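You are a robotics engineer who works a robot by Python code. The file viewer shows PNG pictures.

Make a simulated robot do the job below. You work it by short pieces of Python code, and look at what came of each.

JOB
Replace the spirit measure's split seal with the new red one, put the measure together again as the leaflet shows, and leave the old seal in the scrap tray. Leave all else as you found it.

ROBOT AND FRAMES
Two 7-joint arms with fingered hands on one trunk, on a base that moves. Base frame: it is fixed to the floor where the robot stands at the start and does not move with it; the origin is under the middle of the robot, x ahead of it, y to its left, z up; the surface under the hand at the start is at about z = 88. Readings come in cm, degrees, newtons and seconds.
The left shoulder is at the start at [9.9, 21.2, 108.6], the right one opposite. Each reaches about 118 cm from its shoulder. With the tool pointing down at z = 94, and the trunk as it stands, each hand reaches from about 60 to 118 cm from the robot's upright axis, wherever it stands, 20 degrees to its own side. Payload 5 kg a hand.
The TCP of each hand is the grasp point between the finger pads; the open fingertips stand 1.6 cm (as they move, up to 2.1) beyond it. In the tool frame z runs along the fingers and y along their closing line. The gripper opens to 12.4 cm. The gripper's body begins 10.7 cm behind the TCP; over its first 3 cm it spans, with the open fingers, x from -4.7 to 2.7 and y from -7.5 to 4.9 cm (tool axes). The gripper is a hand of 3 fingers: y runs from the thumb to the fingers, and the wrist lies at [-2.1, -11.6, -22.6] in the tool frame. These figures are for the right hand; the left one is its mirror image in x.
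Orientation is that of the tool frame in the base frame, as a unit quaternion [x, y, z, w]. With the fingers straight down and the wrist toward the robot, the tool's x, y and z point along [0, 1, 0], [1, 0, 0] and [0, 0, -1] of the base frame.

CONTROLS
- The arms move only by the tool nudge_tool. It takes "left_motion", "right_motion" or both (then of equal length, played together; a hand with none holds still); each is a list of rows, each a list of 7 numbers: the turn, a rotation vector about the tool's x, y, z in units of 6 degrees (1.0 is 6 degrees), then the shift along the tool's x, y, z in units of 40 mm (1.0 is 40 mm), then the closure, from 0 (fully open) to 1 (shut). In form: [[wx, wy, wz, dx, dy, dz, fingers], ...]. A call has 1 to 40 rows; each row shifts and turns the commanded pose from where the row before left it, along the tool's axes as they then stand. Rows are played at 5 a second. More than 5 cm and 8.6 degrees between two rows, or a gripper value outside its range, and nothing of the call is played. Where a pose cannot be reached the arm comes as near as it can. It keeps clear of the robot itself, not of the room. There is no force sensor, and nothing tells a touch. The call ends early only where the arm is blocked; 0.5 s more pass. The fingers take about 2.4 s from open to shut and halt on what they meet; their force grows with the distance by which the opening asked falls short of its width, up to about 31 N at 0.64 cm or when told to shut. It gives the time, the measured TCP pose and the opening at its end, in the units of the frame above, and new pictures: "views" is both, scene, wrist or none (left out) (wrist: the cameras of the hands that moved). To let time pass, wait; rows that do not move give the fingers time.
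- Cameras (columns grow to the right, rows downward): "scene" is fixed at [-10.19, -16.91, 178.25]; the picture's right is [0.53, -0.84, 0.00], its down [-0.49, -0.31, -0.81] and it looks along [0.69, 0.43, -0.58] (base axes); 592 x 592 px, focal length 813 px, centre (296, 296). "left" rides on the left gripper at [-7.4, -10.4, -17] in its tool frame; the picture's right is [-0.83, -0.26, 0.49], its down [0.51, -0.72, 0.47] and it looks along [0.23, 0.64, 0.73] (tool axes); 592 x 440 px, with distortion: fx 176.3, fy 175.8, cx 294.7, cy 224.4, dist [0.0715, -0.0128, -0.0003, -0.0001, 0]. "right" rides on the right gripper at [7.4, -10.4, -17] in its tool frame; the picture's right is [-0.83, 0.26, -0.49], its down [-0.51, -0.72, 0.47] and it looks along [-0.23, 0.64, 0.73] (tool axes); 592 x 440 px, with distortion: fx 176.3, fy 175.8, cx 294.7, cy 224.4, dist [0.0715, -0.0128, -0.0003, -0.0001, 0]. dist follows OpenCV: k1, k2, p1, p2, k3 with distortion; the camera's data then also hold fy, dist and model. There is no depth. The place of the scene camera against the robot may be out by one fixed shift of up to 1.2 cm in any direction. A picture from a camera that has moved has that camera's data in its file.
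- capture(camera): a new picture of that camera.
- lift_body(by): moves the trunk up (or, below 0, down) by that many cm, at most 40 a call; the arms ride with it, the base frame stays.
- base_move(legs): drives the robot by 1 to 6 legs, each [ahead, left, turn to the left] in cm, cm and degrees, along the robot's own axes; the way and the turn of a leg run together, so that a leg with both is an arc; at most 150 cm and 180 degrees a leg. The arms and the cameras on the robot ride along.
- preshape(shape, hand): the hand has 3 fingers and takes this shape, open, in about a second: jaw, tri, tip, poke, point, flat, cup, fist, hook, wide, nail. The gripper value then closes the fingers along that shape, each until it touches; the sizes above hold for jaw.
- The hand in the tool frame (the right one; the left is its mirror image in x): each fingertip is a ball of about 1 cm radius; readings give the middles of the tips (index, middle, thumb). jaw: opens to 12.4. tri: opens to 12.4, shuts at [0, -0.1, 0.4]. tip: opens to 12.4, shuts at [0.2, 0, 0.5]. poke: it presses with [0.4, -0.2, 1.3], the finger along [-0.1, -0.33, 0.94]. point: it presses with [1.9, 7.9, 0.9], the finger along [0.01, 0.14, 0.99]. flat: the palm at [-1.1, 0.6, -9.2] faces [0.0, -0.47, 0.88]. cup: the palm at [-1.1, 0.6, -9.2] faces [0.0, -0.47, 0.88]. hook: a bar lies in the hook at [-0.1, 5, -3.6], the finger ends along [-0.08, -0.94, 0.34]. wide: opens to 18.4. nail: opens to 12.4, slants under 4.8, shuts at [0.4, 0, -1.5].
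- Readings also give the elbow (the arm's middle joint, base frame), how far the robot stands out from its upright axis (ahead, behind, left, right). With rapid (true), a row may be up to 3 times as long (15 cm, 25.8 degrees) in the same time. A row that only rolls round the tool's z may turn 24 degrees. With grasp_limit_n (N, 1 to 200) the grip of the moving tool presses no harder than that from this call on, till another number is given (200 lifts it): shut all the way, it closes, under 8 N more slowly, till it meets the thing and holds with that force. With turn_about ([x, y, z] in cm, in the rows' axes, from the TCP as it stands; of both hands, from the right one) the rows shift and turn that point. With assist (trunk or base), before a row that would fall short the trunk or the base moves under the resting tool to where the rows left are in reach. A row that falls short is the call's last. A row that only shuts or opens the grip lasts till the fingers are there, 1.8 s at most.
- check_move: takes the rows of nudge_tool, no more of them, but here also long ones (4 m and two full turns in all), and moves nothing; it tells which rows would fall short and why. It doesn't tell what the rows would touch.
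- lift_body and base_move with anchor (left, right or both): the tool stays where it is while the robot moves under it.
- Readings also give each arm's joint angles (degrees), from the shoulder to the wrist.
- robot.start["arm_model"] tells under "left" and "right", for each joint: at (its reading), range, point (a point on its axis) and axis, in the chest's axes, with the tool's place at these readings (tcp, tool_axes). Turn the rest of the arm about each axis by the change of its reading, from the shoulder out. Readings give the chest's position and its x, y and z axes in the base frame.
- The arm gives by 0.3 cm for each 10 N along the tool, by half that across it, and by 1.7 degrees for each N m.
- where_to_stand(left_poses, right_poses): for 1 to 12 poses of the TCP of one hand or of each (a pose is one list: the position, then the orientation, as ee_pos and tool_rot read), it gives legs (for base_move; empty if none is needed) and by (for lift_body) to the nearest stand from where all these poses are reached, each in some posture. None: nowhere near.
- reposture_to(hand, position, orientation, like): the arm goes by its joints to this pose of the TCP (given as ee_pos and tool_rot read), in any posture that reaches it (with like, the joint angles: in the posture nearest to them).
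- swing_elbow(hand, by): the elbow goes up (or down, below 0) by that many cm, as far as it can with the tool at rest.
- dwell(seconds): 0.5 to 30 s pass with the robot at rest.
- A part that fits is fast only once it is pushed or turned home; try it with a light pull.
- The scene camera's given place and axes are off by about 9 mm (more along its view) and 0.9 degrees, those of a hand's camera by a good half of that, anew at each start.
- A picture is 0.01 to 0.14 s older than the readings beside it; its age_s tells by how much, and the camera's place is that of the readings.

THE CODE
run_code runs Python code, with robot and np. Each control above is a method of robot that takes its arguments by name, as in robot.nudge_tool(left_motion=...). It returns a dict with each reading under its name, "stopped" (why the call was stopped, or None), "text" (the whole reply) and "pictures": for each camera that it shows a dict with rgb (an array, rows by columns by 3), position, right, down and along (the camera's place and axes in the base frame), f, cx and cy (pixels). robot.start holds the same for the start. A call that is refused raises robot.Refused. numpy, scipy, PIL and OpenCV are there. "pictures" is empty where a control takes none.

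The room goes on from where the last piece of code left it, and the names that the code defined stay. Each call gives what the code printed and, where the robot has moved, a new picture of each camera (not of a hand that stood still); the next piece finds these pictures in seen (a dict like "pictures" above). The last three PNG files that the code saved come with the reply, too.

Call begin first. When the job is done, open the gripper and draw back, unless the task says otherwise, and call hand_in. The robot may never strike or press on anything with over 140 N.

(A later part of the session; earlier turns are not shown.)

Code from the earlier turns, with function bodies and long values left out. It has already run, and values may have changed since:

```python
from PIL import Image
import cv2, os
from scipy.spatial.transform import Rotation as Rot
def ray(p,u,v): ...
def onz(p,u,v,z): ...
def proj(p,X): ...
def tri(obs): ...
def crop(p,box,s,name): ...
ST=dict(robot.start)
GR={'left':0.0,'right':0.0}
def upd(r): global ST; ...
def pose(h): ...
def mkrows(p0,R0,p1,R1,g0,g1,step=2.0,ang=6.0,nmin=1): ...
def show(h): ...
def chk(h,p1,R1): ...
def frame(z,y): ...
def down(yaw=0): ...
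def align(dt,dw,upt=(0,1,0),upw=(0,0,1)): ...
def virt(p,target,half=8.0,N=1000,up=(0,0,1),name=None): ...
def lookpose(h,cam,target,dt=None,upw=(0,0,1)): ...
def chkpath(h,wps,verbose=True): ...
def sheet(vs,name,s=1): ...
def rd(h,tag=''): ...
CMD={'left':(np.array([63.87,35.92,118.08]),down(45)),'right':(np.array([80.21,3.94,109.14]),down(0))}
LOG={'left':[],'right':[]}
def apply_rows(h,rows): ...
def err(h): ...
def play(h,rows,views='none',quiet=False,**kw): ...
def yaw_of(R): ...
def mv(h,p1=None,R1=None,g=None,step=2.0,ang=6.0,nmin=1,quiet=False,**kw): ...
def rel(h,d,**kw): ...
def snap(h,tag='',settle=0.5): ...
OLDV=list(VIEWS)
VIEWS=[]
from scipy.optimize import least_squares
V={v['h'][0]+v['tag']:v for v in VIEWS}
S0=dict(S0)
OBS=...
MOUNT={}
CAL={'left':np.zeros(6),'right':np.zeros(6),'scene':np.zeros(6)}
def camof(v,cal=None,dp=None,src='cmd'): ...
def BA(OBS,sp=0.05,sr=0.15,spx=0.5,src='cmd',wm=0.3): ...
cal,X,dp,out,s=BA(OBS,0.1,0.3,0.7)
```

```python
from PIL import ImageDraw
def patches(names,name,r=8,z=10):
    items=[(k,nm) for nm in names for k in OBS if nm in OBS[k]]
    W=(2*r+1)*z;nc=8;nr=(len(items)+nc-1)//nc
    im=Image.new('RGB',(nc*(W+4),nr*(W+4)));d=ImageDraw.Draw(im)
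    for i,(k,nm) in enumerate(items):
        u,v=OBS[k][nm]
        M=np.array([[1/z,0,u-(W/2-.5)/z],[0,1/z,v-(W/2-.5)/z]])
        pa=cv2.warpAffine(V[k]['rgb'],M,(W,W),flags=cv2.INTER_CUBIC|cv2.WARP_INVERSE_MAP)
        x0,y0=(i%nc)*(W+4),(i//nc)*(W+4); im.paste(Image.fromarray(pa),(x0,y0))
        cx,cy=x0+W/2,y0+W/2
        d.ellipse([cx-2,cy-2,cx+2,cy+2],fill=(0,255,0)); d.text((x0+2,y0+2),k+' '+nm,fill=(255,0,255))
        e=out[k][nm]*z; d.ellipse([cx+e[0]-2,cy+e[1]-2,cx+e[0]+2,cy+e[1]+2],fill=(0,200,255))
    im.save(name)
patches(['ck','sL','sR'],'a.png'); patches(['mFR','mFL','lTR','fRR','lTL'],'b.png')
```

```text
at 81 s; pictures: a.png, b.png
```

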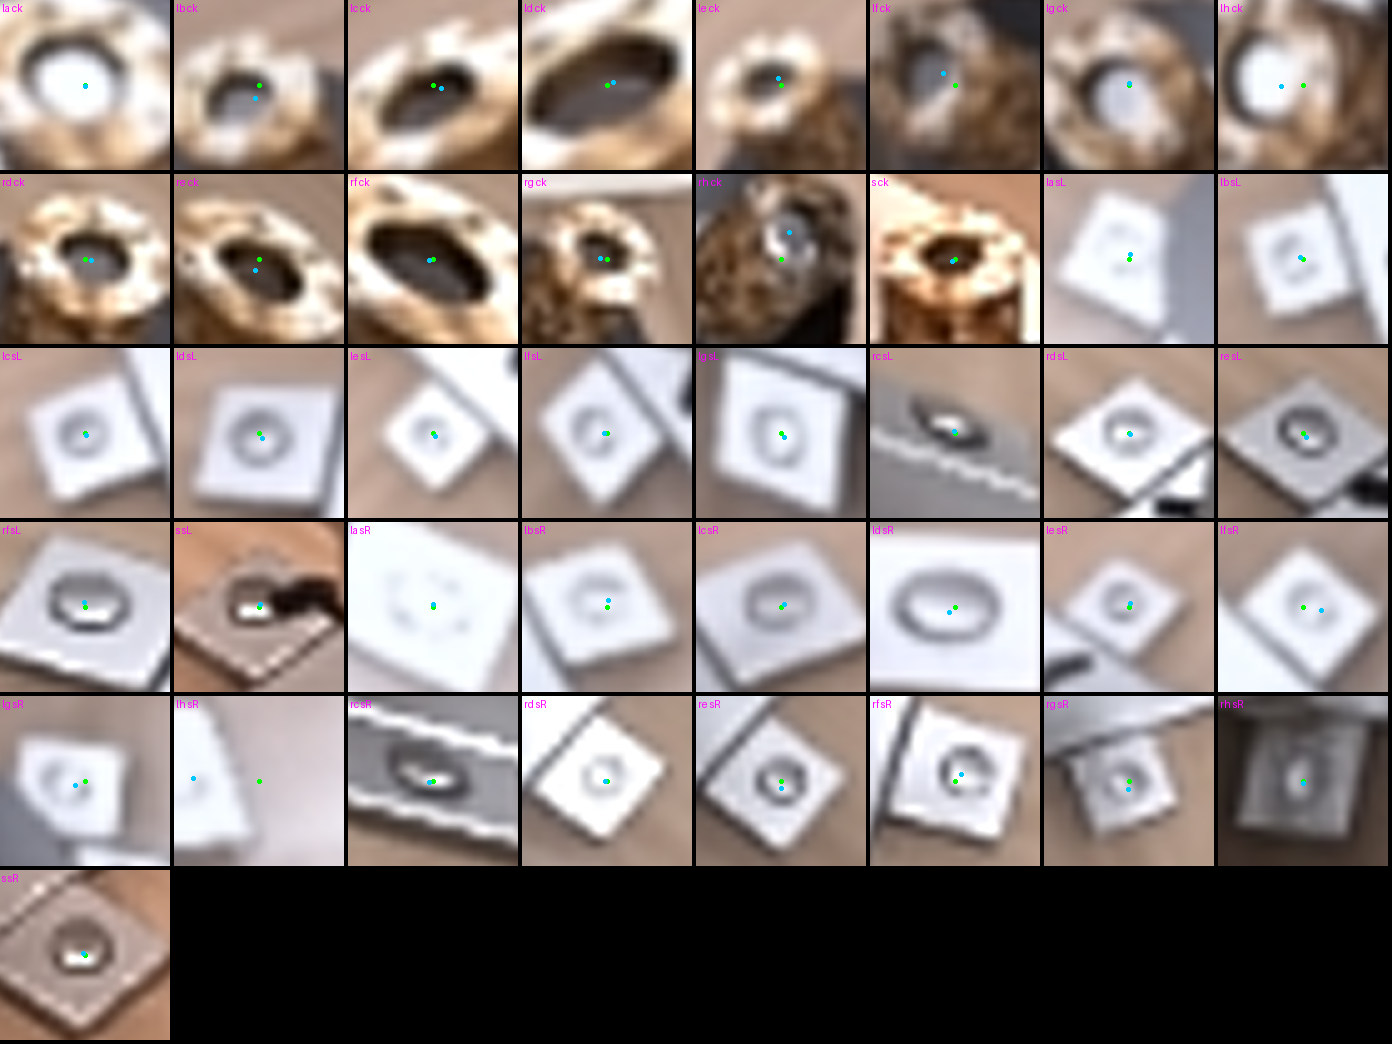

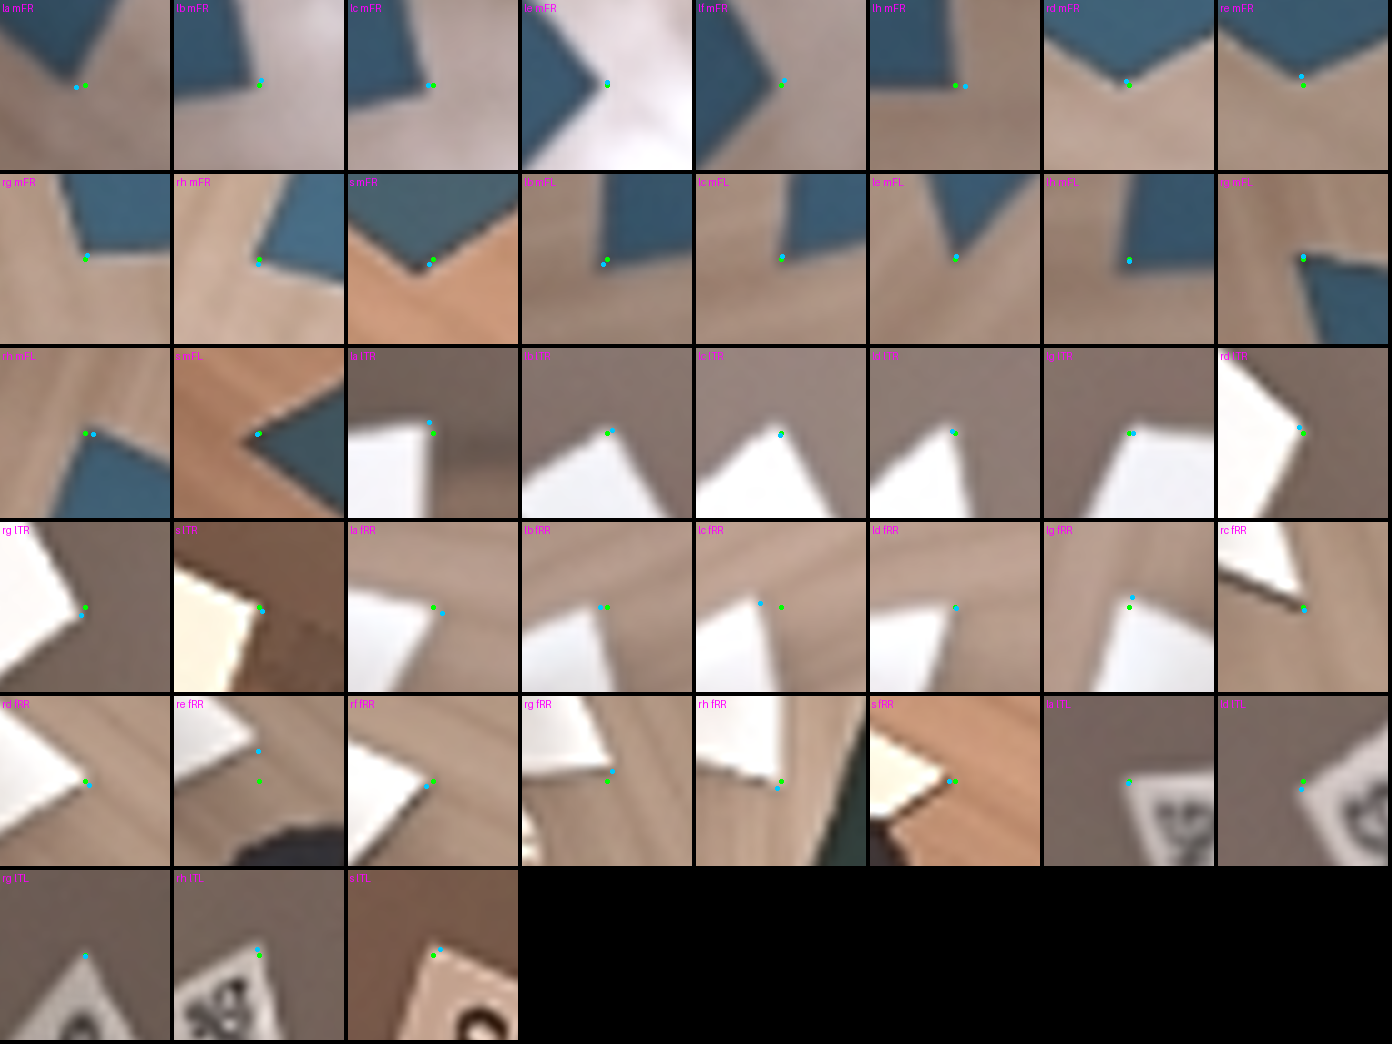

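```python
def fix(names,pts):
    items=[(k,nm) for nm in names for k in OBS if nm in OBS[k]]
    assert len(items)==len(pts),(len(items),len(pts))
    for i,((k,nm),(x,y)) in enumerate(zip(items,pts)):
        u,v=OBS[k][nm]; OBS[k][nm]=(u+(x-(i%8)*174-85)/10,v+(y-(i//8)*174-85)/10)
fix(['ck','sL','sR'],[(73,79),(240,97),(427,98),(602,86),(770,81),(929,74),(1120,93),(1262,80),(94,259),(260,270),(428,262),(600,251),(791,233),(951,254),
(1121,255),(1297,259),(83,434),(259,438),(432,436),(598,432),(777,436),(949,423),(1129,432),(1306,432),(89,602),(256,601),
(429,603),(598,604),(780,603),(945,607),(1124,602),(1311,605),(66,782),(183,783),(427,772),(603,776),(781,781),(967,773),(1123,784),(1298,780),(81,947)])
fix(['mFR','mFL','lTR','fRR','lTL'],[(72,86),(254,86),(429,93),(602,86),(779,82),(956,89),(1123,87),(1300,80),(85,256),(255,261),(418,275),
(600,269),(780,263),(955,264),(1117,273),(1297,253),(88,425),(241,441),
(429,421),(609,425),(778,420),(953,423),(1131,425),(1303,429),(81,615),(260,604),
(434,606),(597,605),(757,595),(952,605),(1128,594),(1305,600),(90,779),(257,736),(430,779),(613,765),(781,781),(949,774),
(1122,777),(1298,790),(85,951),(259,940),(432,942)])
def redmask(rgb):
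    a=rgb.astype(float); return (a[...,0]-np.maximum(a[...,1],a[...,2]))/(a[...,0]+10)>0.5
for k in OBS:
    if 'red' in OBS[k]:
        if k in('s','lh'): del OBS[k]['red']; continue
        u,v=map(int,OBS[k]['red']); m=redmask(V[k]['rgb']).astype(np.uint8); w=np.zeros_like(m); w[max(0,v-25):v+25,u-28:u+28]=1
        ys,xs=np.nonzero(m*w); c=camof(V[k],cal)
        Q=np.array([onz(c,a,b,88.5)[:2] for a,b in zip(xs,ys)],np.float32); hull=cv2.convexHull(Q); M=cv2.moments(hull)
        ctr=np.array([M['m10']/M['m00'],M['m01']/M['m00'],88.5]); OBS[k]['red']=tuple(proj(c,ctr)[0]); print(k,ctr,2*np.sqrt(M['m00']/np.pi))
cal,X,dp,out,s=BA(OBS,0.07,0.25,0.3)
print(cal);print(X)
cov=np.linalg.inv(s.jac.T@s.jac); print(np.sqrt(np.diag(cov))[:24])
for k in out: print(k,dp.get(k),np.sqrt(np.mean(np.array(list(out[k].values()))**2)).round(2))
```

```text
lb [ 79.76 -10.24  88.5 ] 5.012195728168881
le [79.52 -9.84 88.5 ] 4.650305858832051
lf [ 79.71 -10.05  88.5 ] 4.680591392879552
lg [ 79.67 -10.29  88.5 ] 4.373232179702811
ra [79.28 -9.92 88.5 ] 4.632918952556855
rb [79.17 -9.8  88.5 ] 4.713845345203396
rc [79.19 -9.76 88.5 ] 4.612960886543571
rg [79.2 -9.3 88.5] 4.678517697767455
{'left': array([0.18, 0.56, 0.31, 0.23, 0.1 , 0.11]), 'right': array([ 0.3 , -0.95, -0.54, -0.69,  0.57, -0.1 ]), 'scene': array([ 0.18,  0.07, -1.18, -0.02,  0.46,  0.  ])}
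{'ck': array([ 67.02,  32.46, 107.51]), 'fRR': array([88.39, 41.9 , 88.43]), 'lTL': array([ 91.75,  83.89, 114.61]), 'lTR': array([ 84.44,  42.71, 114.49]), 'mFL': array([63.25, 72.82, 88.02]), 'mFR': array([58.35, 47.42, 87.99]), 'red': array([79.23, -9.86, 88.61]), 'sL': array([70.19, 38.17, 88.77]), 'sR': array([67.85, 26.02, 88.75])}
[0.06 0.06 0.33 0.11 0.1  0.1  0.07 0.07 0.33 0.12 0.12 0.11 0.31 0.28 0.44 0.15 0.14 0.1  0.04 0.04 0.33 0.11 0.08 0.36]
la [-0.01  0.08  0.11 -0.04  0.23  0.04] 0.19
lb [-0.01 -0.03 -0.05  0.35  0.03 -0.12] 0.19
lc [-0.07  0.02  0.05  0.35  0.07 -0.09] 0.14
ld [-0.1  -0.05  0.03  0.37  0.29 -0.15] 0.1
le [-0.03  0.02  0.04 -0.    0.13  0.04] 0.09
lf [-0.02 -0.05 -0.06  0.13  0.19 -0.03] 0.15
lg [ 0.05  0.   -0.04  0.14  0.39  0.06] 0.19
lh [ 0.03  0.02 -0.01 -0.02  0.1   0.12] 0.09
ra [ 0.04  0.09 -0.01  0.02  0.03 -0.  ] 0.07
rb [ 0.06 -0.02  0.07  0.01 -0.02 -0.01] 0.06
rc [ 0.02 -0.06  0.08  0.09 -0.02  0.25] 0.07
rd [ 0.07  0.02  0.06 -0.21 -0.1  -0.05] 0.14
re [-0.09  0.   -0.04 -0.27  0.04 -0.08] 0.14
rf [ 0.03  0.03  0.08  0.22 -0.19  0.04] 0.08
rg [ 0.02 -0.06 -0.01 -0.3   0.04 -0.14] 0.16
rh [ 0.16  0.06  0.08 -0.13 -0.07 -0.03] 0.21
s None 0.07
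at 81 s; pictures: none, as the robot has not moved
```

```python
CAL=cal
AX=np.array([67.02,32.46])
pO,RO=lookpose('right',[62,9,108],[67,32.5,103],dt=[0.45,0.40,0.79])
print(pO,RO.apply([0,0,1]),RO.apply([0,1,0]),'wrist',pO+RO.apply([-2.1,-11.6,-22.6]))
chkpath('right',[([74,18,116],down(65)),(pO,RO)])
```

```text
[ 79.66  20.66 110.01] [ 0.63  0.59 -0.5 ] [0.12 0.57 0.81] wrist [ 65.6   -0.44 112.58]
every row is in reach
right fingertips at the last pose, as now bent (base frame): [[80.0, 25.5, 115.2], [81.9, 24.2, 115.9], [78.8, 16.7, 103.9]]
at 81 s; pictures: scene
```

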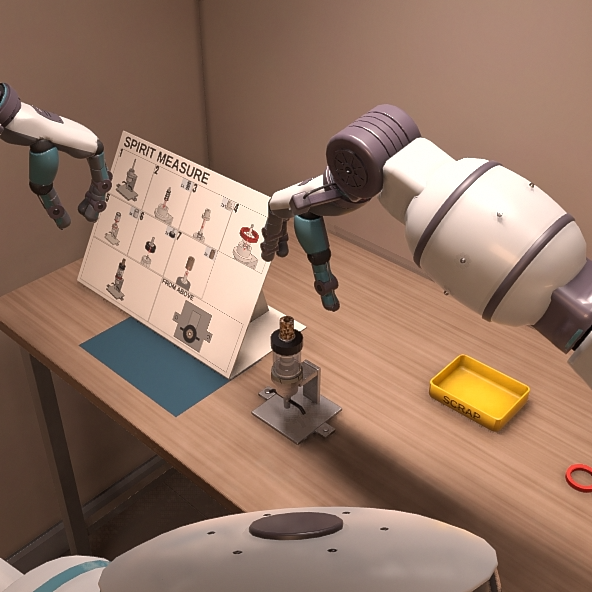

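```python
mv('right',[76,18,118],down(65),g=0.85,nmin=10)
mv('right',pO+[0,0,5],RO); show('right')
if ST['right_elbow'][2]>103:
    mv('right',pO,RO); show('right')
v=snap('right','o1');V['ro1']=v
q=virt(camof(v),[67,32.46,100],11,1320,name='a.png')
```

```text
right cmd [ 76.  18. 118.] yaw 65.0 err [0.   0.14 0.22] [ 0.11 -0.02 -0.18] w 2.4
right cmd [ 79.66  20.66 115.01] yaw 78.0 err [0.02 0.09 0.1 ] [0.03 0.09 0.26] w 1.87
right pos [ 79.68  20.75 115.11] z [ 0.63  0.59 -0.51] y [0.12 0.57 0.81] w 1.87 J [111.7, 25.0, -60.5, 107.6, 33.5, -30.2, 27.1] el [53.76, -38.56, 98.91] stop None
at 87 s; pictures: scene, right, a.png
```

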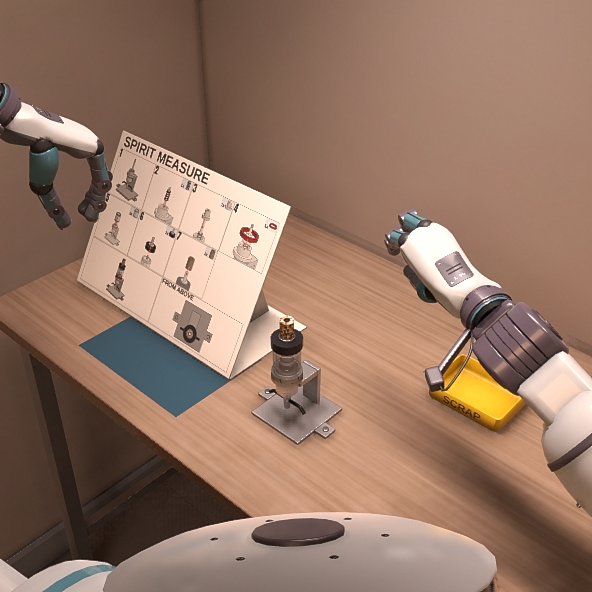

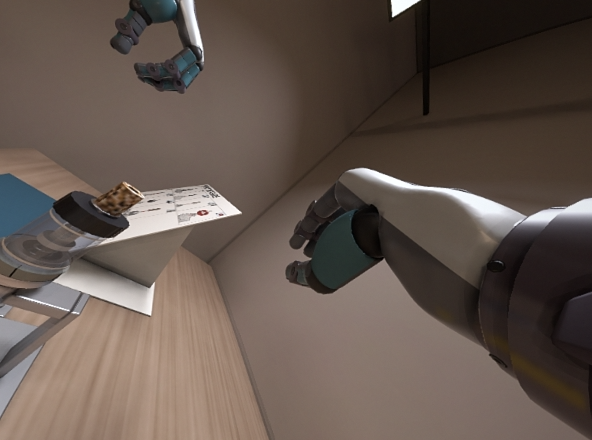

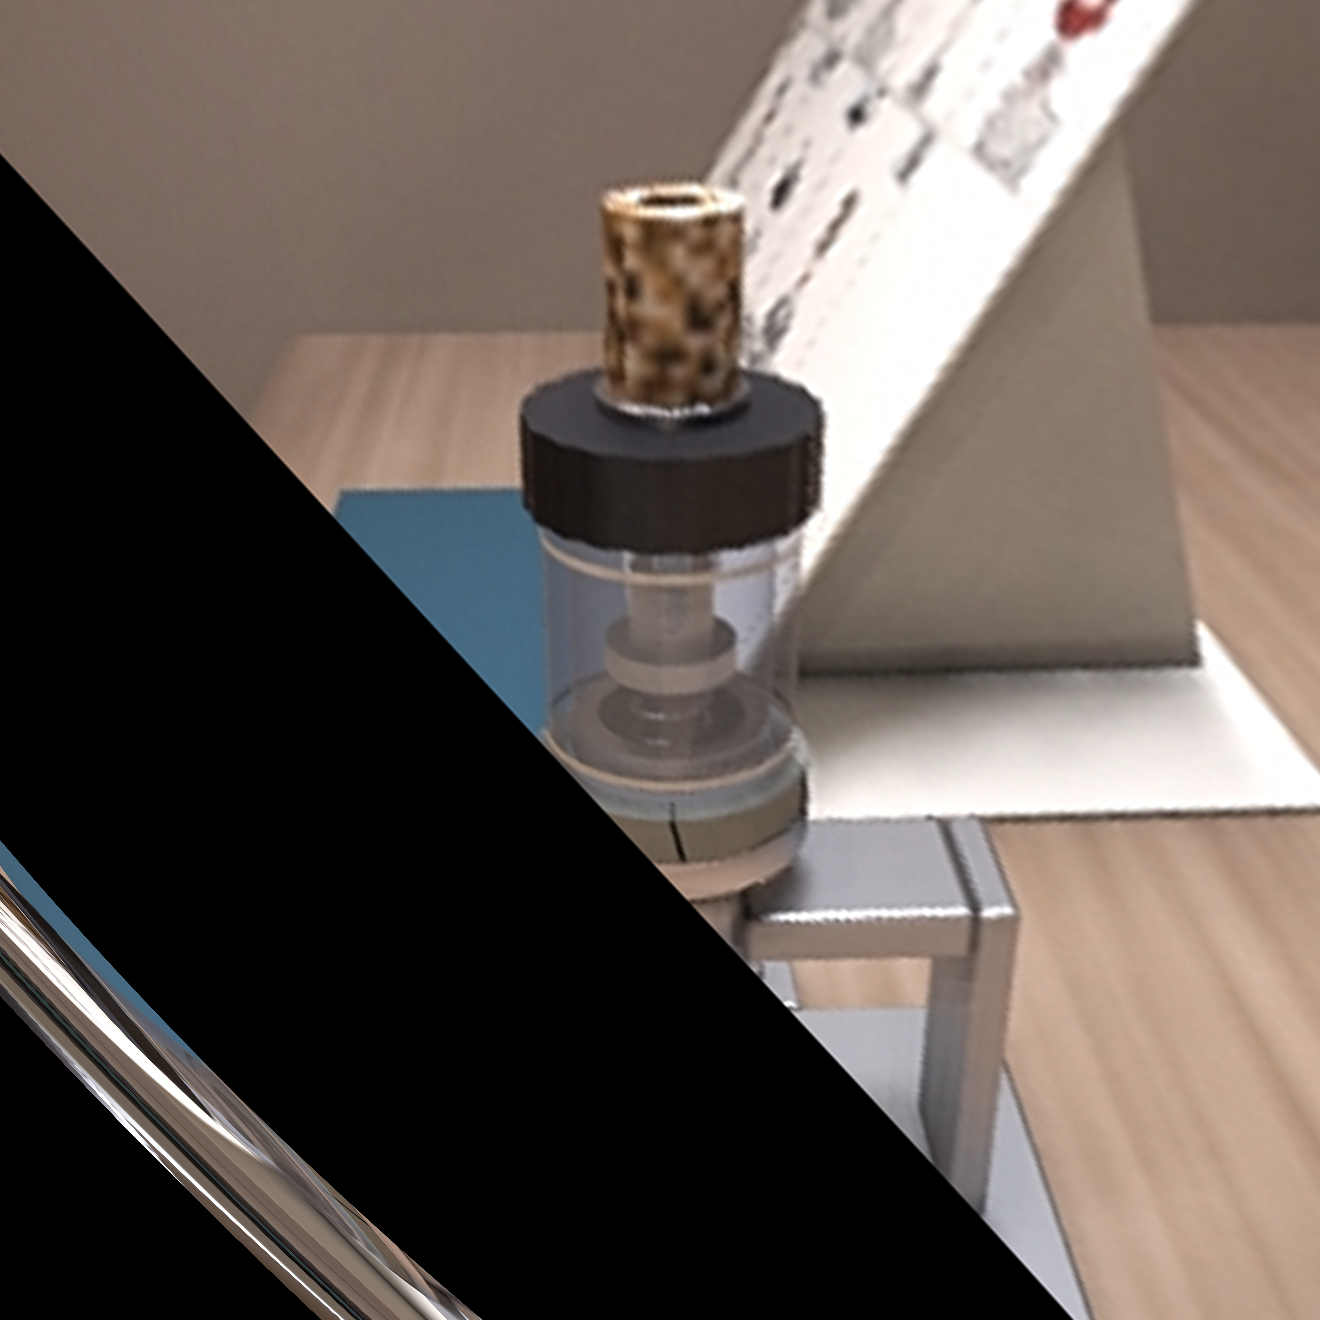

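```python
def v2raw(q,c,u,v):
    o,d=ray(q,u,v); return tuple(proj(c,o+20*d)[0])
c=camof(V['ro1'])
OBS['ro1']=dict(ck=v2raw(q,c,672,202),mFL=v2raw(q,c,341,490),lTR=(242.5,213.5),fRR=(152,316),lTL=(208,184))
m1=dict(OLDV[1]); m1['tcp']={'left':m1['tcp']}; m1['cmd']=m1['tcp']; V['lm1']=m1
q1=virt(OLDV[1],[66,33,100],12,1200)
OBS['lm1']=dict(ck=v2raw(q1,OLDV[1],626,217),sL=v2raw(q1,OLDV[1],386,935),fRR=v2raw(q1,OLDV[1],294,634),lTR=(298.5,193))
r=upd(robot.swing_elbow(hand='right',by=10)); show('right')
mv('right',pO+[0,0,0.5],RO); show('right')
v=snap('right','o2');V['ro2']=v
c=camof(v); OBS['ro2']={k:tuple(proj(c,X[k])[0]) for k in('ck','mFL','lTR','fRR','lTL')}
cal,X,dp,out,s=BA(OBS,0.07,0.25,0.3)
def patches2(keys,name,r=8,z=10):
    global items2
    items2=[(k,nm) for k in keys for nm in OBS[k]]
    W=(2*r+1)*z;nc=8;nr=(len(items2)+nc-1)//nc
    im=Image.new('RGB',(nc*(W+4),nr*(W+4)));d=ImageDraw.Draw(im)
    for i,(k,nm) in enumerate(items2):
        u,v=OBS[k][nm]
        M=np.array([[1/z,0,u-(W/2-.5)/z],[0,1/z,v-(W/2-.5)/z]])
        pa=cv2.warpAffine(V[k]['rgb'],M,(W,W),flags=cv2.INTER_CUBIC|cv2.WARP_INVERSE_MAP)
        x0,y0=(i%nc)*(W+4),(i//nc)*(W+4); im.paste(Image.fromarray(pa),(x0,y0))
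        cx,cy=x0+W/2,y0+W/2
        d.ellipse([cx-2,cy-2,cx+2,cy+2],fill=(0,255,0)); d.text((x0+2,y0+2),k+' '+nm,fill=(255,0,255))
    im.save(name)
def fix2(pts):
    assert len(pts)==len(items2)
    for i,((k,nm),xy) in enumerate(zip(items2,pts)):
        if xy is None: del OBS[k][nm]; continue
        x,y=xy;u,v=OBS[k][nm]; OBS[k][nm]=(u+(x-(i%8)*174-85)/10,v+(y-(i//8)*174-85)/10)
patches2(['ro1','lm1','ro2'],'a.png')
```

```text
right pos [ 79.72  20.75 115.08] z [ 0.63  0.59 -0.51] y [0.12 0.57 0.81] w 1.87 J [124.8, 29.6, -77.2, 107.6, 17.4, -24.3, 54.9] el [53.31, -42.12, 108.48] stop None
right cmd [ 79.66  20.66 110.51] yaw 78.0 err [-0.09  0.18  0.02] [ 0.02  0.08 -0.04] w 1.87
right pos [ 79.57  20.84 110.53] z [ 0.63  0.59 -0.51] y [0.12 0.57 0.81] w 1.87 J [119.6, 29.7, -76.2, 108.5, 12.4, -24.0, 55.2] el [52.83, -41.69, 104.32] stop None
at 90 s; pictures: scene, right, a.png
```

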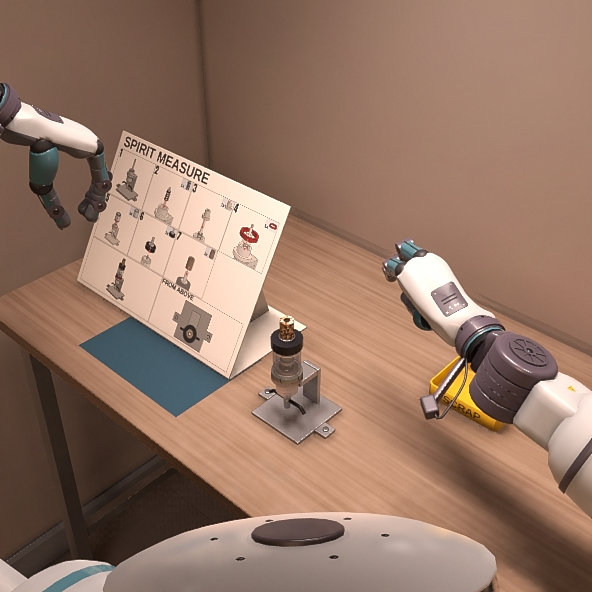

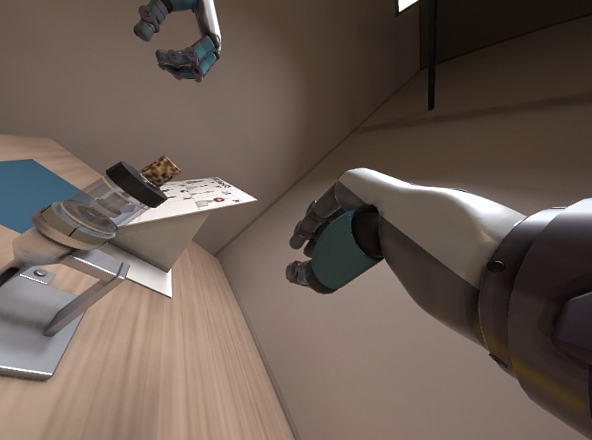

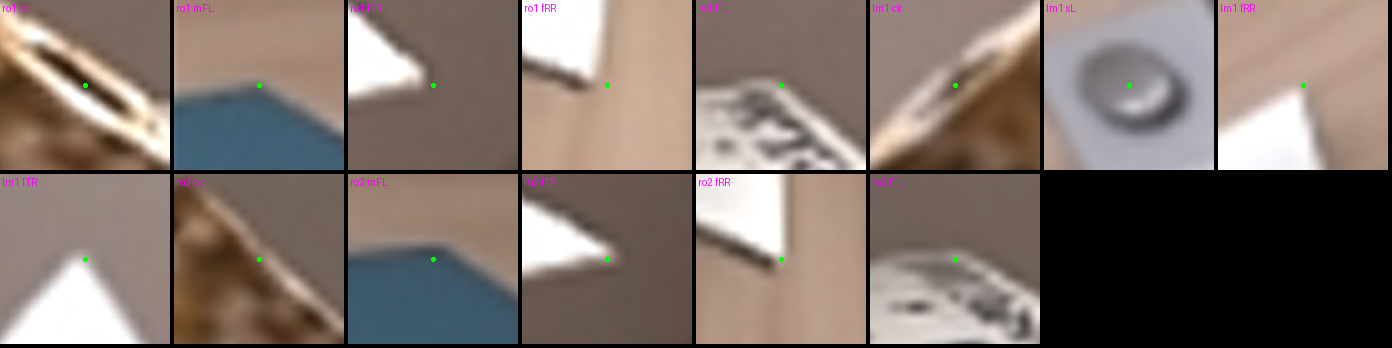

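```python
fix2([(83,81),(258,81),(432,79),(599,86),(772,77),(955,83),(1128,84),(1302,84),(81,250),None,(442,243),(622,257),(784,265),(957,250)])
cal,X,dp,out,s=BA(OBS,0.07,0.25,0.3); CAL=cal
print(cal);print(X)
cov=np.linalg.inv(s.jac.T@s.jac); print(np.sqrt(np.diag(cov))[:24])
for k in ('ro1','ro2','lm1'): print(k,dp.get(k),out[k])
AX=X['ck'][:2].copy()
def ortho(c,ax=None,z0=94,z1=110,hw=5,ppc=70,name=None,grid=True,lines=()):
    # picture on the vertical plane through the axis that faces the camera
    ax=AX if ax is None else np.array(ax[:2])
    a=np.r_[ax-c['position'][:2],0];a/=np.linalg.norm(a);rt=np.cross(a,[0,0,1])
    W=int(2*hw*ppc);H=int((z1-z0)*ppc)
    uu,vv=np.meshgrid(np.arange(W),np.arange(H))
    Xs=np.r_[ax,0]+((uu-W/2)/ppc)[...,None]*rt; Xs[...,2]=z1-vv/ppc
    m=proj(c,Xs.reshape(-1,3)).reshape(H,W,2).astype(np.float32)
    raw=cv2.remap(c['rgb'],m[...,0],m[...,1],cv2.INTER_CUBIC)
    im=Image.fromarray(raw);d=ImageDraw.Draw(im)
    if grid:
        for z in np.arange(np.ceil(z0),z1+.01,0.5):
            y=(z1-z)*ppc; d.line([0,y,14 if z%1 else 28,y],fill=(0,255,0))
            if z%1==0: d.text((30,y-5),'%d'%z,fill=(0,255,0))
        for x in np.arange(-np.floor(hw),hw,0.5):
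            d.line([W/2+x*ppc,0,W/2+x*ppc,10 if x%1 else 20],fill=(0,255,0))
        for y in range(0,H,14): d.line([W/2,y,W/2,y+3],fill=(0,255,0))
    for (r_,z_,*cc) in lines:
        c0=ax if not cc else np.array(cc[0][:2])
        t=np.linspace(0,2*np.pi,72); Q=np.c_[c0[0]+r_*np.cos(t),c0[1]+r_*np.sin(t),np.full(72,z_)]
        o=c['position'];k=((np.r_[ax,0]-o)@a)/((Q-o)@a);Q=o+(Q-o)*k[:,None]
        for qq in Q:
            x,y=W/2+((qq-np.r_[ax,0])@rt)*ppc,(z1-qq[2])*ppc; d.ellipse([x-1,y-1,x+1,y+1],fill=(0,255,255))
    if name: im.save(name)
    im.rt=rt; im.raw=raw
    return im
def hcat(ims,name):
    im=Image.new('RGB',(sum(i.width for i in ims)+6*(len(ims)-1),max(i.height for i in ims)));x=0
    for i in ims: im.paste(i,(x,0));x+=i.width+6
    im.save(name)
hcat([ortho(camof(V[k],dp=dp[k]),z0=93,z1=109,hw=4.5,ppc=75) for k in('ro2','lm1')],'a.png')
print(camof(V['ro2'])['position'],camof(V['lm1'])['position'])
```

```text
{'left': array([0.16, 0.57, 0.26, 0.16, 0.08, 0.08]), 'right': array([ 0.35, -0.91, -0.59, -0.75,  0.55, -0.19]), 'scene': array([ 0.21,  0.15, -0.92, -0.12,  0.48,  0.01])}
{'ck': array([ 67.03,  32.48, 107.54]), 'fRR': array([88.54, 41.99, 88.27]), 'lTL': array([ 91.46,  83.64, 114.74]), 'lTR': array([ 84.42,  42.73, 114.56]), 'mFL': array([63.14, 72.71, 88.22]), 'mFR': array([58.32, 47.44, 88.02]), 'red': array([79.27, -9.85, 88.61]), 'sL': array([70.24, 38.21, 88.69]), 'sR': array([67.87, 26.03, 88.73])}
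[0.06 0.05 0.08 0.09 0.1  0.09 0.06 0.07 0.08 0.11 0.09 0.09 0.28 0.26 0.32 0.14 0.13 0.09 0.03 0.04 0.07 0.09 0.07 0.1 ]
ro1 [-0.03  0.08  0.01 -0.13  0.1   0.07] {'ck': array([ 0.  , -0.08]), 'mFL': array([-0.14,  0.21]), 'lTR': array([-0.57,  0.03]), 'fRR': array([-0.01, -0.42]), 'lTL': array([0.48, 0.23])}
ro2 [-0.03  0.13 -0.04 -0.09 -0.04 -0.05] {'mFL': array([-0.02,  0.09]), 'lTR': array([-0.69,  0.06]), 'fRR': array([ 0.04, -0.13]), 'lTL': array([0.26, 0.04])}
lm1 [ 0.03 -0.06 -0.01 -0.06  0.07 -0.02] {'ck': array([ 0.01, -0.08]), 'sL': array([ 0.02, -0.11]), 'fRR': array([-0.02,  0.01]), 'lTR': array([0.3 , 0.17])}
[ 61.21   8.37 108.04] [ 47.41  36.42 110.39]
at 90 s; pictures: a.png
```

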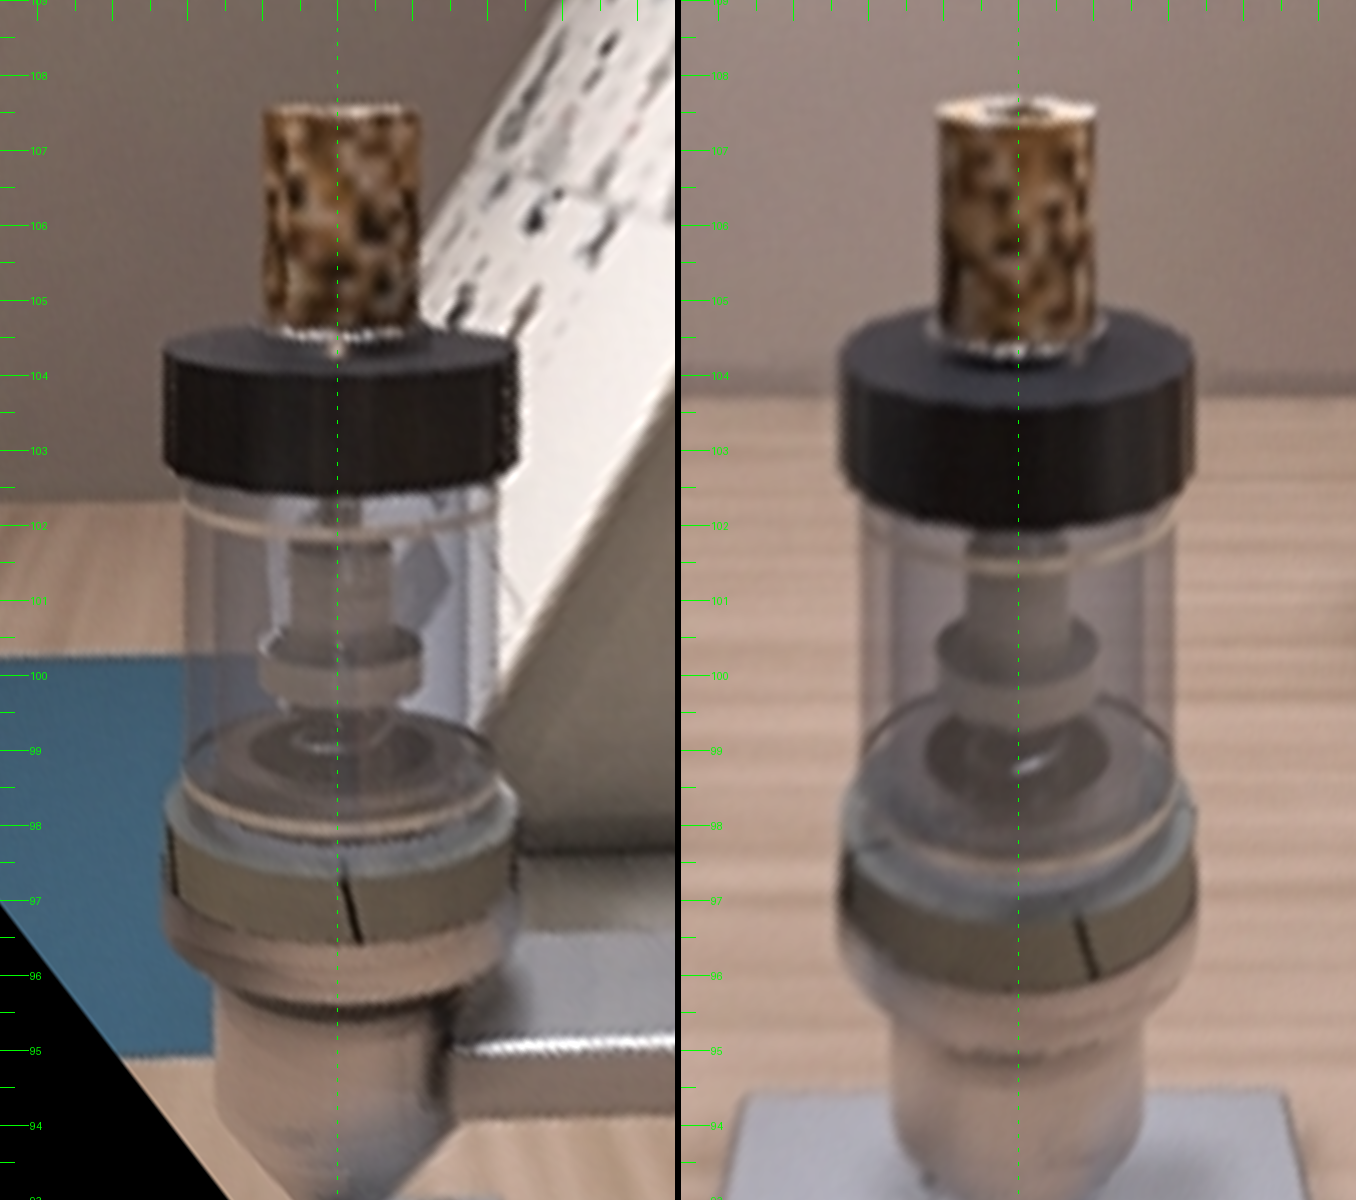

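```python
def grip(h,g,n=1,quiet=False,**kw):
    r=play(h,[[0,0,0,0,0,0,g]]*n,quiet=True,**kw)
    if not quiet: print(h,'g',g,'w',ST[h+'_gripper_width'],'tips',ST[h+'_fingertips'],'err',*err(h))
    return r
mv('left',[62,50,118],down(-35))
for sh in('tri','jaw'):
    upd(robot.preshape(shape=sh,hand='left')); GR['left']=0; print(sh,ST['left_fingertips'])
    for g in(0.3,0.5,0.6,0.7,0.8,0.9,1.0): grip('left',g,2)
```

```text
left cmd [ 62.  50. 118.] yaw -35.0 err [0.26 0.02 0.1 ] [0.56 0.16 0.03] w 1.65
tri [[-1.28, 7.01, 0.37], [1.28, 6.95, 0.48], [-0.08, -7.1, 0.21]]
left g 0.3 w 8.87 tips [[-1.18, 5.32, 0.44], [1.31, 5.33, 0.56], [-0.02, -5.27, 0.31]] err [0.24 0.05 0.12] [0.31 0.16 0.18]
left g 0.5 w 6.15 tips [[-1.2, 3.98, 0.5], [1.18, 4.04, 0.51], [0.07, -4.22, 0.45]] err [0.24 0.05 0.12] [0.31 0.16 0.18]
left g 0.6 w 4.84 tips [[-1.21, 3.43, 0.44], [1.18, 3.34, 0.49], [0.03, -3.56, 0.33]] err [0.24 0.05 0.12] [0.31 0.16 0.18]
left g 0.7 w 3.43 tips [[-1.3, 2.75, 0.46], [1.16, 2.78, 0.48], [0.03, -2.86, 0.42]] err [0.24 0.05 0.12] [0.31 0.16 0.18]
left g 0.8 w 2.48 tips [[-1.23, 2.18, 0.51], [1.2, 2.29, 0.43], [0.06, -2.24, 0.43]] err [0.24 0.05 0.12] [0.31 0.16 0.18]
left g 0.9 w 1.02 tips [[-1.19, 1.58, 0.53], [1.18, 1.62, 0.55], [0.03, -1.77, 0.38]] err [0.24 0.05 0.12] [0.31 0.16 0.18]
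left g 1.0 w 0.01 tips [[-1.41, 0.3, 0.4], [1.28, 0.26, 0.27], [0.06, -0.36, 0.14]] err [0.24 0.05 0.12] [0.31 0.16 0.18]
jaw [[-0.96, 6.61, 0.61], [1.47, 6.92, 0.53], [0.0, -6.79, 0.3]]
left g 0.3 w 8.55 tips [[-0.79, 5.21, 0.59], [1.52, 5.21, 0.51], [-0.06, -5.48, 0.28]] err [0.24 0.05 0.12] [0.31 0.16 0.18]
left g 0.5 w 6.12 tips [[-0.74, 3.99, 0.52], [1.55, 3.96, 0.5], [0.03, -4.17, 0.43]] err [0.24 0.05 0.12] [0.31 0.16 0.18]
left g 0.6 w 4.85 tips [[-0.83, 3.37, 0.49], [1.61, 3.49, 0.48], [-0.07, -3.59, 0.36]] err [0.24 0.05 0.12] [0.31 0.16 0.18]
left g 0.7 w 3.5 tips [[-0.77, 2.62, 0.53], [1.58, 2.77, 0.55], [0.0, -2.76, 0.41]] err [0.24 0.05 0.12] [0.31 0.16 0.18]
left g 0.8 w 2.14 tips [[-0.85, 2.11, 0.48], [1.61, 2.26, 0.44], [0.01, -2.27, 0.42]] err [0.24 0.05 0.12] [0.31 0.16 0.18]
left g 0.9 w 1.14 tips [[-0.93, 1.44, 0.42], [1.61, 1.4, 0.52], [0.02, -1.45, 0.33]] err [0.24 0.05 0.12] [0.31 0.16 0.18]
left g 1.0 w 0.0 tips [[-0.83, 0.63, 0.53], [1.56, 0.23, 0.32], [0.11, -0.43, 0.14]] err [0.24 0.05 0.12] [0.31 0.16 0.18]
at 113 s; pictures: scene, left
```

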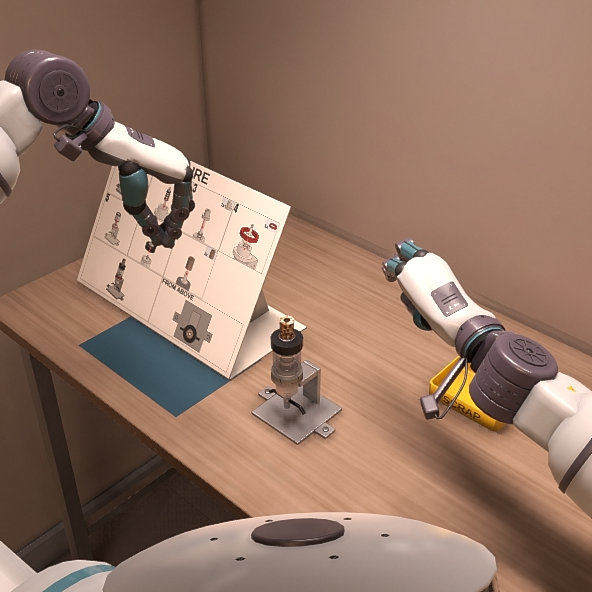

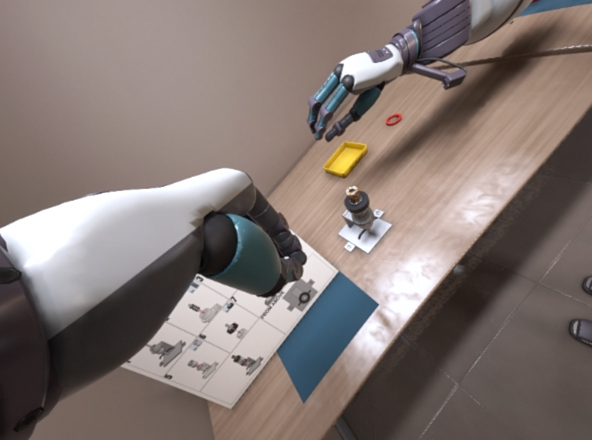

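```python
upd(robot.preshape(shape='tri',hand='left')); GR['left']=0
grip('left',0.6,2)
def tcp_for(xy,z,yaw,yc=0.1,xc=0.0):
    R=down(yaw); return np.r_[xy[:2],z]-R.apply([xc,yc,0]),R
mv('left',*tcp_for(AX,116,-35,0.15))
mv('left',*tcp_for(AX,111,-35,0.15),step=1.5)
def look(name='a.png',z0=98,z1=114,hw=5.5,ppc=60,ax=None,lines=(),hands=('right','left'),tips=None):
    global LAST
    LAST={};ims=[]
    for i,h in enumerate(hands):
        v=snap(h,settle=0.5 if i==0 else 0); LAST[h]=v
        L=list(lines)
        if tips:
            p,R=CMD[tips]
            for t in ST[tips+'_fingertips']:
                w=p+R.apply(t); L.append((0.06,w[2],w[:2])); L.append((1.0,w[2],w[:2]))
        ims.append(ortho(camof(v),ax,z0,z1,hw,ppc,lines=L))
    hcat(ims,name); return ims
look(tips='left');
```

```text
left g 0.6 w 4.98 tips [[-1.22, 3.43, 0.46], [1.23, 3.42, 0.58], [-0.07, -3.55, 0.3]] err [0.24 0.05 0.12] [0.31 0.16 0.18]
left cmd [ 66.91  32.56 116.  ] yaw -35.0 err [ 0.03  0.2  -0.12] [0.35 0.31 0.28] w 5.02
left cmd [ 66.91  32.56 111.  ] yaw -35.0 err [-0.1   0.14 -0.25] [0.3  0.16 0.28] w 5.02
at 120 s; pictures: scene, left, a.png
```

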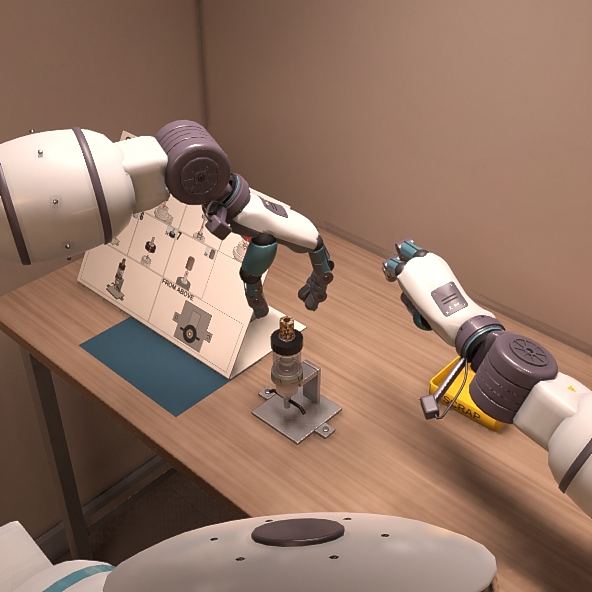

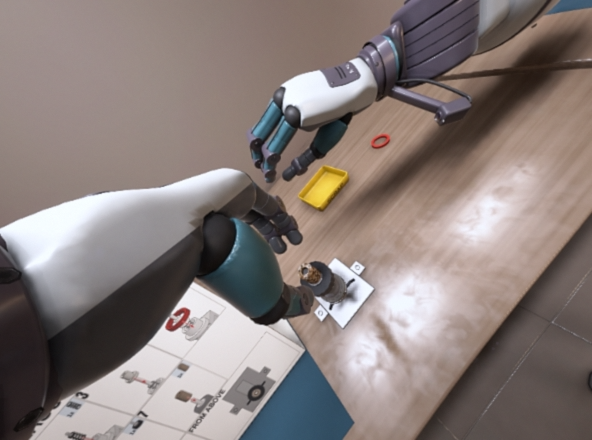

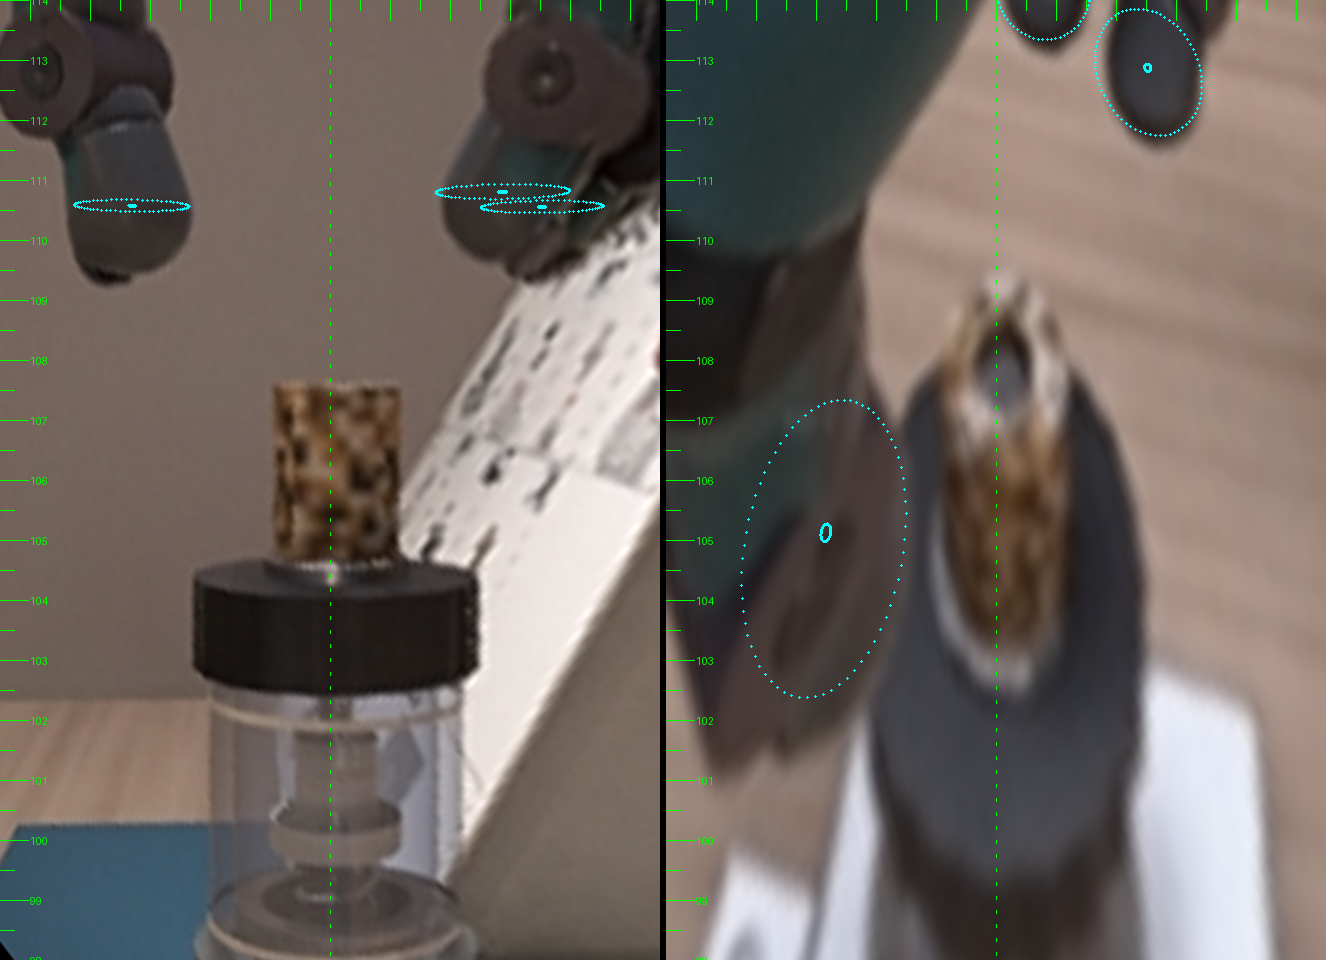

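```python
def logstats(h,i0=0):
    E=[];last=None
    for (pc,Rc),(pm,Rm) in LOG[h][i0:]:
        if last is not None and np.allclose(last,pc,atol=0.05): continue
        last=pc
        E.append(np.r_[pc,yaw_of(Rc),pm-pc,np.degrees((Rm*Rc.inv()).as_rotvec())])
    E=np.array(E); return E
for h in('left','right'):
    E=logstats(h); print(h,len(E),E[:,4:].mean(0),E[:,4:].std(0)); print(E)
```

```text
left 11 [-0.01  0.07 -0.01  0.24  0.28  0.09] [0.1  0.07 0.11 0.18 0.14 0.18]
[[ 62.    42.   114.    45.    -0.02   0.12   0.19  -0.08   0.41  -0.03]
 [ 60.    46.   104.     0.    -0.1    0.07   0.07   0.32   0.    -0.16]
 [ 58.    44.   102.    30.    -0.04  -0.04   0.02   0.48   0.38  -0.  ]
 [ 60.    44.   114.   -30.    -0.09   0.03   0.07   0.14   0.21   0.  ]
 [ 66.    33.   114.   -30.    -0.1    0.    -0.07   0.18   0.37   0.  ]
 [ 70.    33.   114.   -65.     0.08   0.14  -0.04   0.12   0.5   -0.04]
 [ 72.    30.   114.     0.     0.04   0.05  -0.03   0.08   0.41   0.16]
 [ 58.    62.   120.   -20.    -0.02   0.1   -0.07   0.12   0.23   0.46]
 [ 62.    50.   118.   -35.     0.26   0.02   0.1    0.56   0.16   0.03]
 [ 66.91  32.56 116.   -35.     0.03   0.2   -0.12   0.35   0.31   0.28]
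 [ 66.91  32.56 111.   -35.    -0.1    0.14  -0.25   0.3    0.16   0.28]]
right 11 [ 0.06  0.03  0.11 -0.06 -0.01 -0.02] [0.1  0.11 0.1  0.22 0.08 0.15]
[[ 80.    -9.   104.     0.     0.17   0.22   0.     0.08  -0.08   0.  ]
 [ 74.   -16.    98.     0.     0.18  -0.13   0.17   0.16  -0.16  -0.08]
 [ 78.   -12.   100.    40.     0.13  -0.11   0.22   0.     0.     0.2 ]
 [ 62.    20.   114.    -0.     0.12   0.02   0.05  -0.49   0.    -0.16]
 [ 60.    21.   104.    -0.    -0.11  -0.02  -0.03  -0.32   0.     0.  ]
 [ 58.    21.   102.   -25.     0.04  -0.06   0.21   0.22  -0.13  -0.16]
 [ 62.    22.   114.    35.     0.06   0.08   0.03  -0.36   0.06  -0.18]
 [ 68.    31.   115.    65.     0.17  -0.03   0.27  -0.11   0.02   0.18]
 [ 76.    18.   118.    65.     0.     0.14   0.22   0.11  -0.02  -0.18]
 [ 79.66  20.66 115.01  77.99   0.02   0.09   0.1    0.03   0.09   0.26]
 [ 79.66  20.66 110.51  77.99  -0.09   0.18   0.02   0.02   0.08  -0.04]]
at 120 s; pictures: none, as the robot has not moved
```

```python
def correct(h,i0=0):
    E=logstats(h,i0); pm=E[:,:3].mean(0); t=E[:,4:7].mean(0); Dr=Rot.from_rotvec(np.radians(E[:,7:].mean(0)))
    f=lambda c:(pm+t+Dr.apply(c[0]-pm),Dr*c[1])
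    CMD[h]=f(CMD[h])
    for v in VIEWS:
        v['cmd']=dict(v['cmd']); v['cmd'][h]=f(v['cmd'][h])
    LOG[h][:]=[(f(c),m) for c,m in LOG[h]]
correct('left');correct('right')
cal,X,dp,out,s=BA(OBS,0.04,0.12,0.25); CAL=cal
print(cal);print(X)
for k in out: print(k,dp.get(k),np.sqrt(np.mean(np.array(list(out[k].values()))**2)).round(2))
AX=X['ck'][:2].copy()
mv('left',*tcp_for(AX,106.8,-35,0.15),step=1.0)
def look(name='a.png',z0=98,z1=112,hw=5.5,ppc=60,ax=None,lines=(),work='left',tips=False,zc=None,half=5):
    global LAST
    LAST={};obs='right' if work=='left' else 'left'
    LAST[obs]=snap(obs);LAST[work]=snap(work,settle=0)
    a=AX if ax is None else np.array(ax[:2])
    L=list(lines)
    if tips:
        p,R=CMD[work]
        for t in ST[work+'_fingertips']:
            w=p+R.apply(t); L.append((0.06,w[2],w[:2])); L.append((1.0,w[2],w[:2]))
    i1=ortho(camof(LAST[obs]),a,z0,z1,hw,ppc,lines=L)
    zc=CMD[work][0][2]-2 if zc is None else zc
    q=virt(camof(LAST[work]),np.r_[a,zc],half,i1.height); LAST['q']=q
    i2=Image.fromarray(q['rgb']);d=ImageDraw.Draw(i2)
    for u_,v_ in proj(q,np.array([np.r_[a,z] for z in np.arange(zc-9,zc+7,0.5)])): d.ellipse([u_-1.2,v_-1.2,u_+1.2,v_+1.2],fill=(0,255,0))
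    for (r_,z_,*cc) in lines:
        c0=a if not cc else np.array(cc[0][:2]);t=np.linspace(0,2*np.pi,60)
        for u_,v_ in proj(q,np.c_[c0[0]+r_*np.cos(t),c0[1]+r_*np.sin(t),np.full(60,z_)]): d.ellipse([u_-1,v_-1,u_+1,v_+1],fill=(0,255,255))
    hcat([i1,i2],name); return i1,i2
look(lines=[(1.05,107.55),(2.37,104.38)]);
```

```text
{'left': array([0.17, 0.56, 0.21, 0.28, 0.08, 0.12]), 'right': array([ 0.37, -0.94, -0.57, -0.75,  0.53, -0.14]), 'scene': array([ 0.2 ,  0.15, -0.9 , -0.1 ,  0.47,  0.06])}
{'ck': array([ 67.05,  32.52, 107.58]), 'fRR': array([88.58, 42.05, 88.3 ]), 'lTL': array([ 91.51,  83.69, 114.82]), 'lTR': array([ 84.44,  42.77, 114.6 ]), 'mFL': array([63.16, 72.79, 88.3 ]), 'mFR': array([58.34, 47.51, 88.08]), 'red': array([79.28, -9.81, 88.61]), 'sL': array([70.26, 38.28, 88.72]), 'sR': array([67.88, 26.09, 88.76])}
la [-0.    0.04  0.07 -0.22  0.    0.04] 0.25
lb [-0.   -0.03 -0.04  0.16 -0.1  -0.14] 0.2
lc [-0.03 -0.01  0.03  0.18 -0.1  -0.12] 0.14
ld [-0.06 -0.09  0.01  0.19  0.07 -0.2 ] 0.15
le [-0.01  0.01  0.01 -0.14 -0.03  0.  ] 0.13
lf [-0.02 -0.05 -0.02 -0.03  0.02 -0.06] 0.14
lg [ 0.04 -0.    0.    0.05  0.08  0.  ] 0.22
lh [ 0.03 -0.    0.02 -0.12 -0.06  0.15] 0.15
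ra [ 0.01  0.06 -0.03  0.07  0.02  0.  ] 0.18
rb [ 0.02 -0.02  0.01  0.01 -0.01 -0.01] 0.07
rc [-0.   -0.04  0.02  0.05  0.02  0.13] 0.12
rd [ 0.03 -0.02  0.03 -0.1  -0.11 -0.05] 0.14
re [-0.11 -0.02 -0.07 -0.17  0.09 -0.05] 0.17
rf [-0.    0.01  0.02  0.28 -0.13  0.07] 0.11
rg [ 0.01 -0.09 -0.03 -0.13  0.04 -0.11] 0.2
rh [ 0.15  0.05  0.05  0.05 -0.09  0.01] 0.26
s None 0.12
ro1 [-0.06  0.04 -0.02 -0.05  0.07  0.06] 0.31
lm1 [ 0.03  0.01 -0.01 -0.06  0.08  0.03] 0.19
ro2 [-0.03  0.07 -0.04 -0.02 -0.01 -0.03] 0.35
left cmd [ 66.93  32.61 106.8 ] yaw -35.0 err [-0.13  0.04 -0.21] [0.3  0.16 0.28] w 5.02
at 122 s; pictures: scene, left, a.png
```

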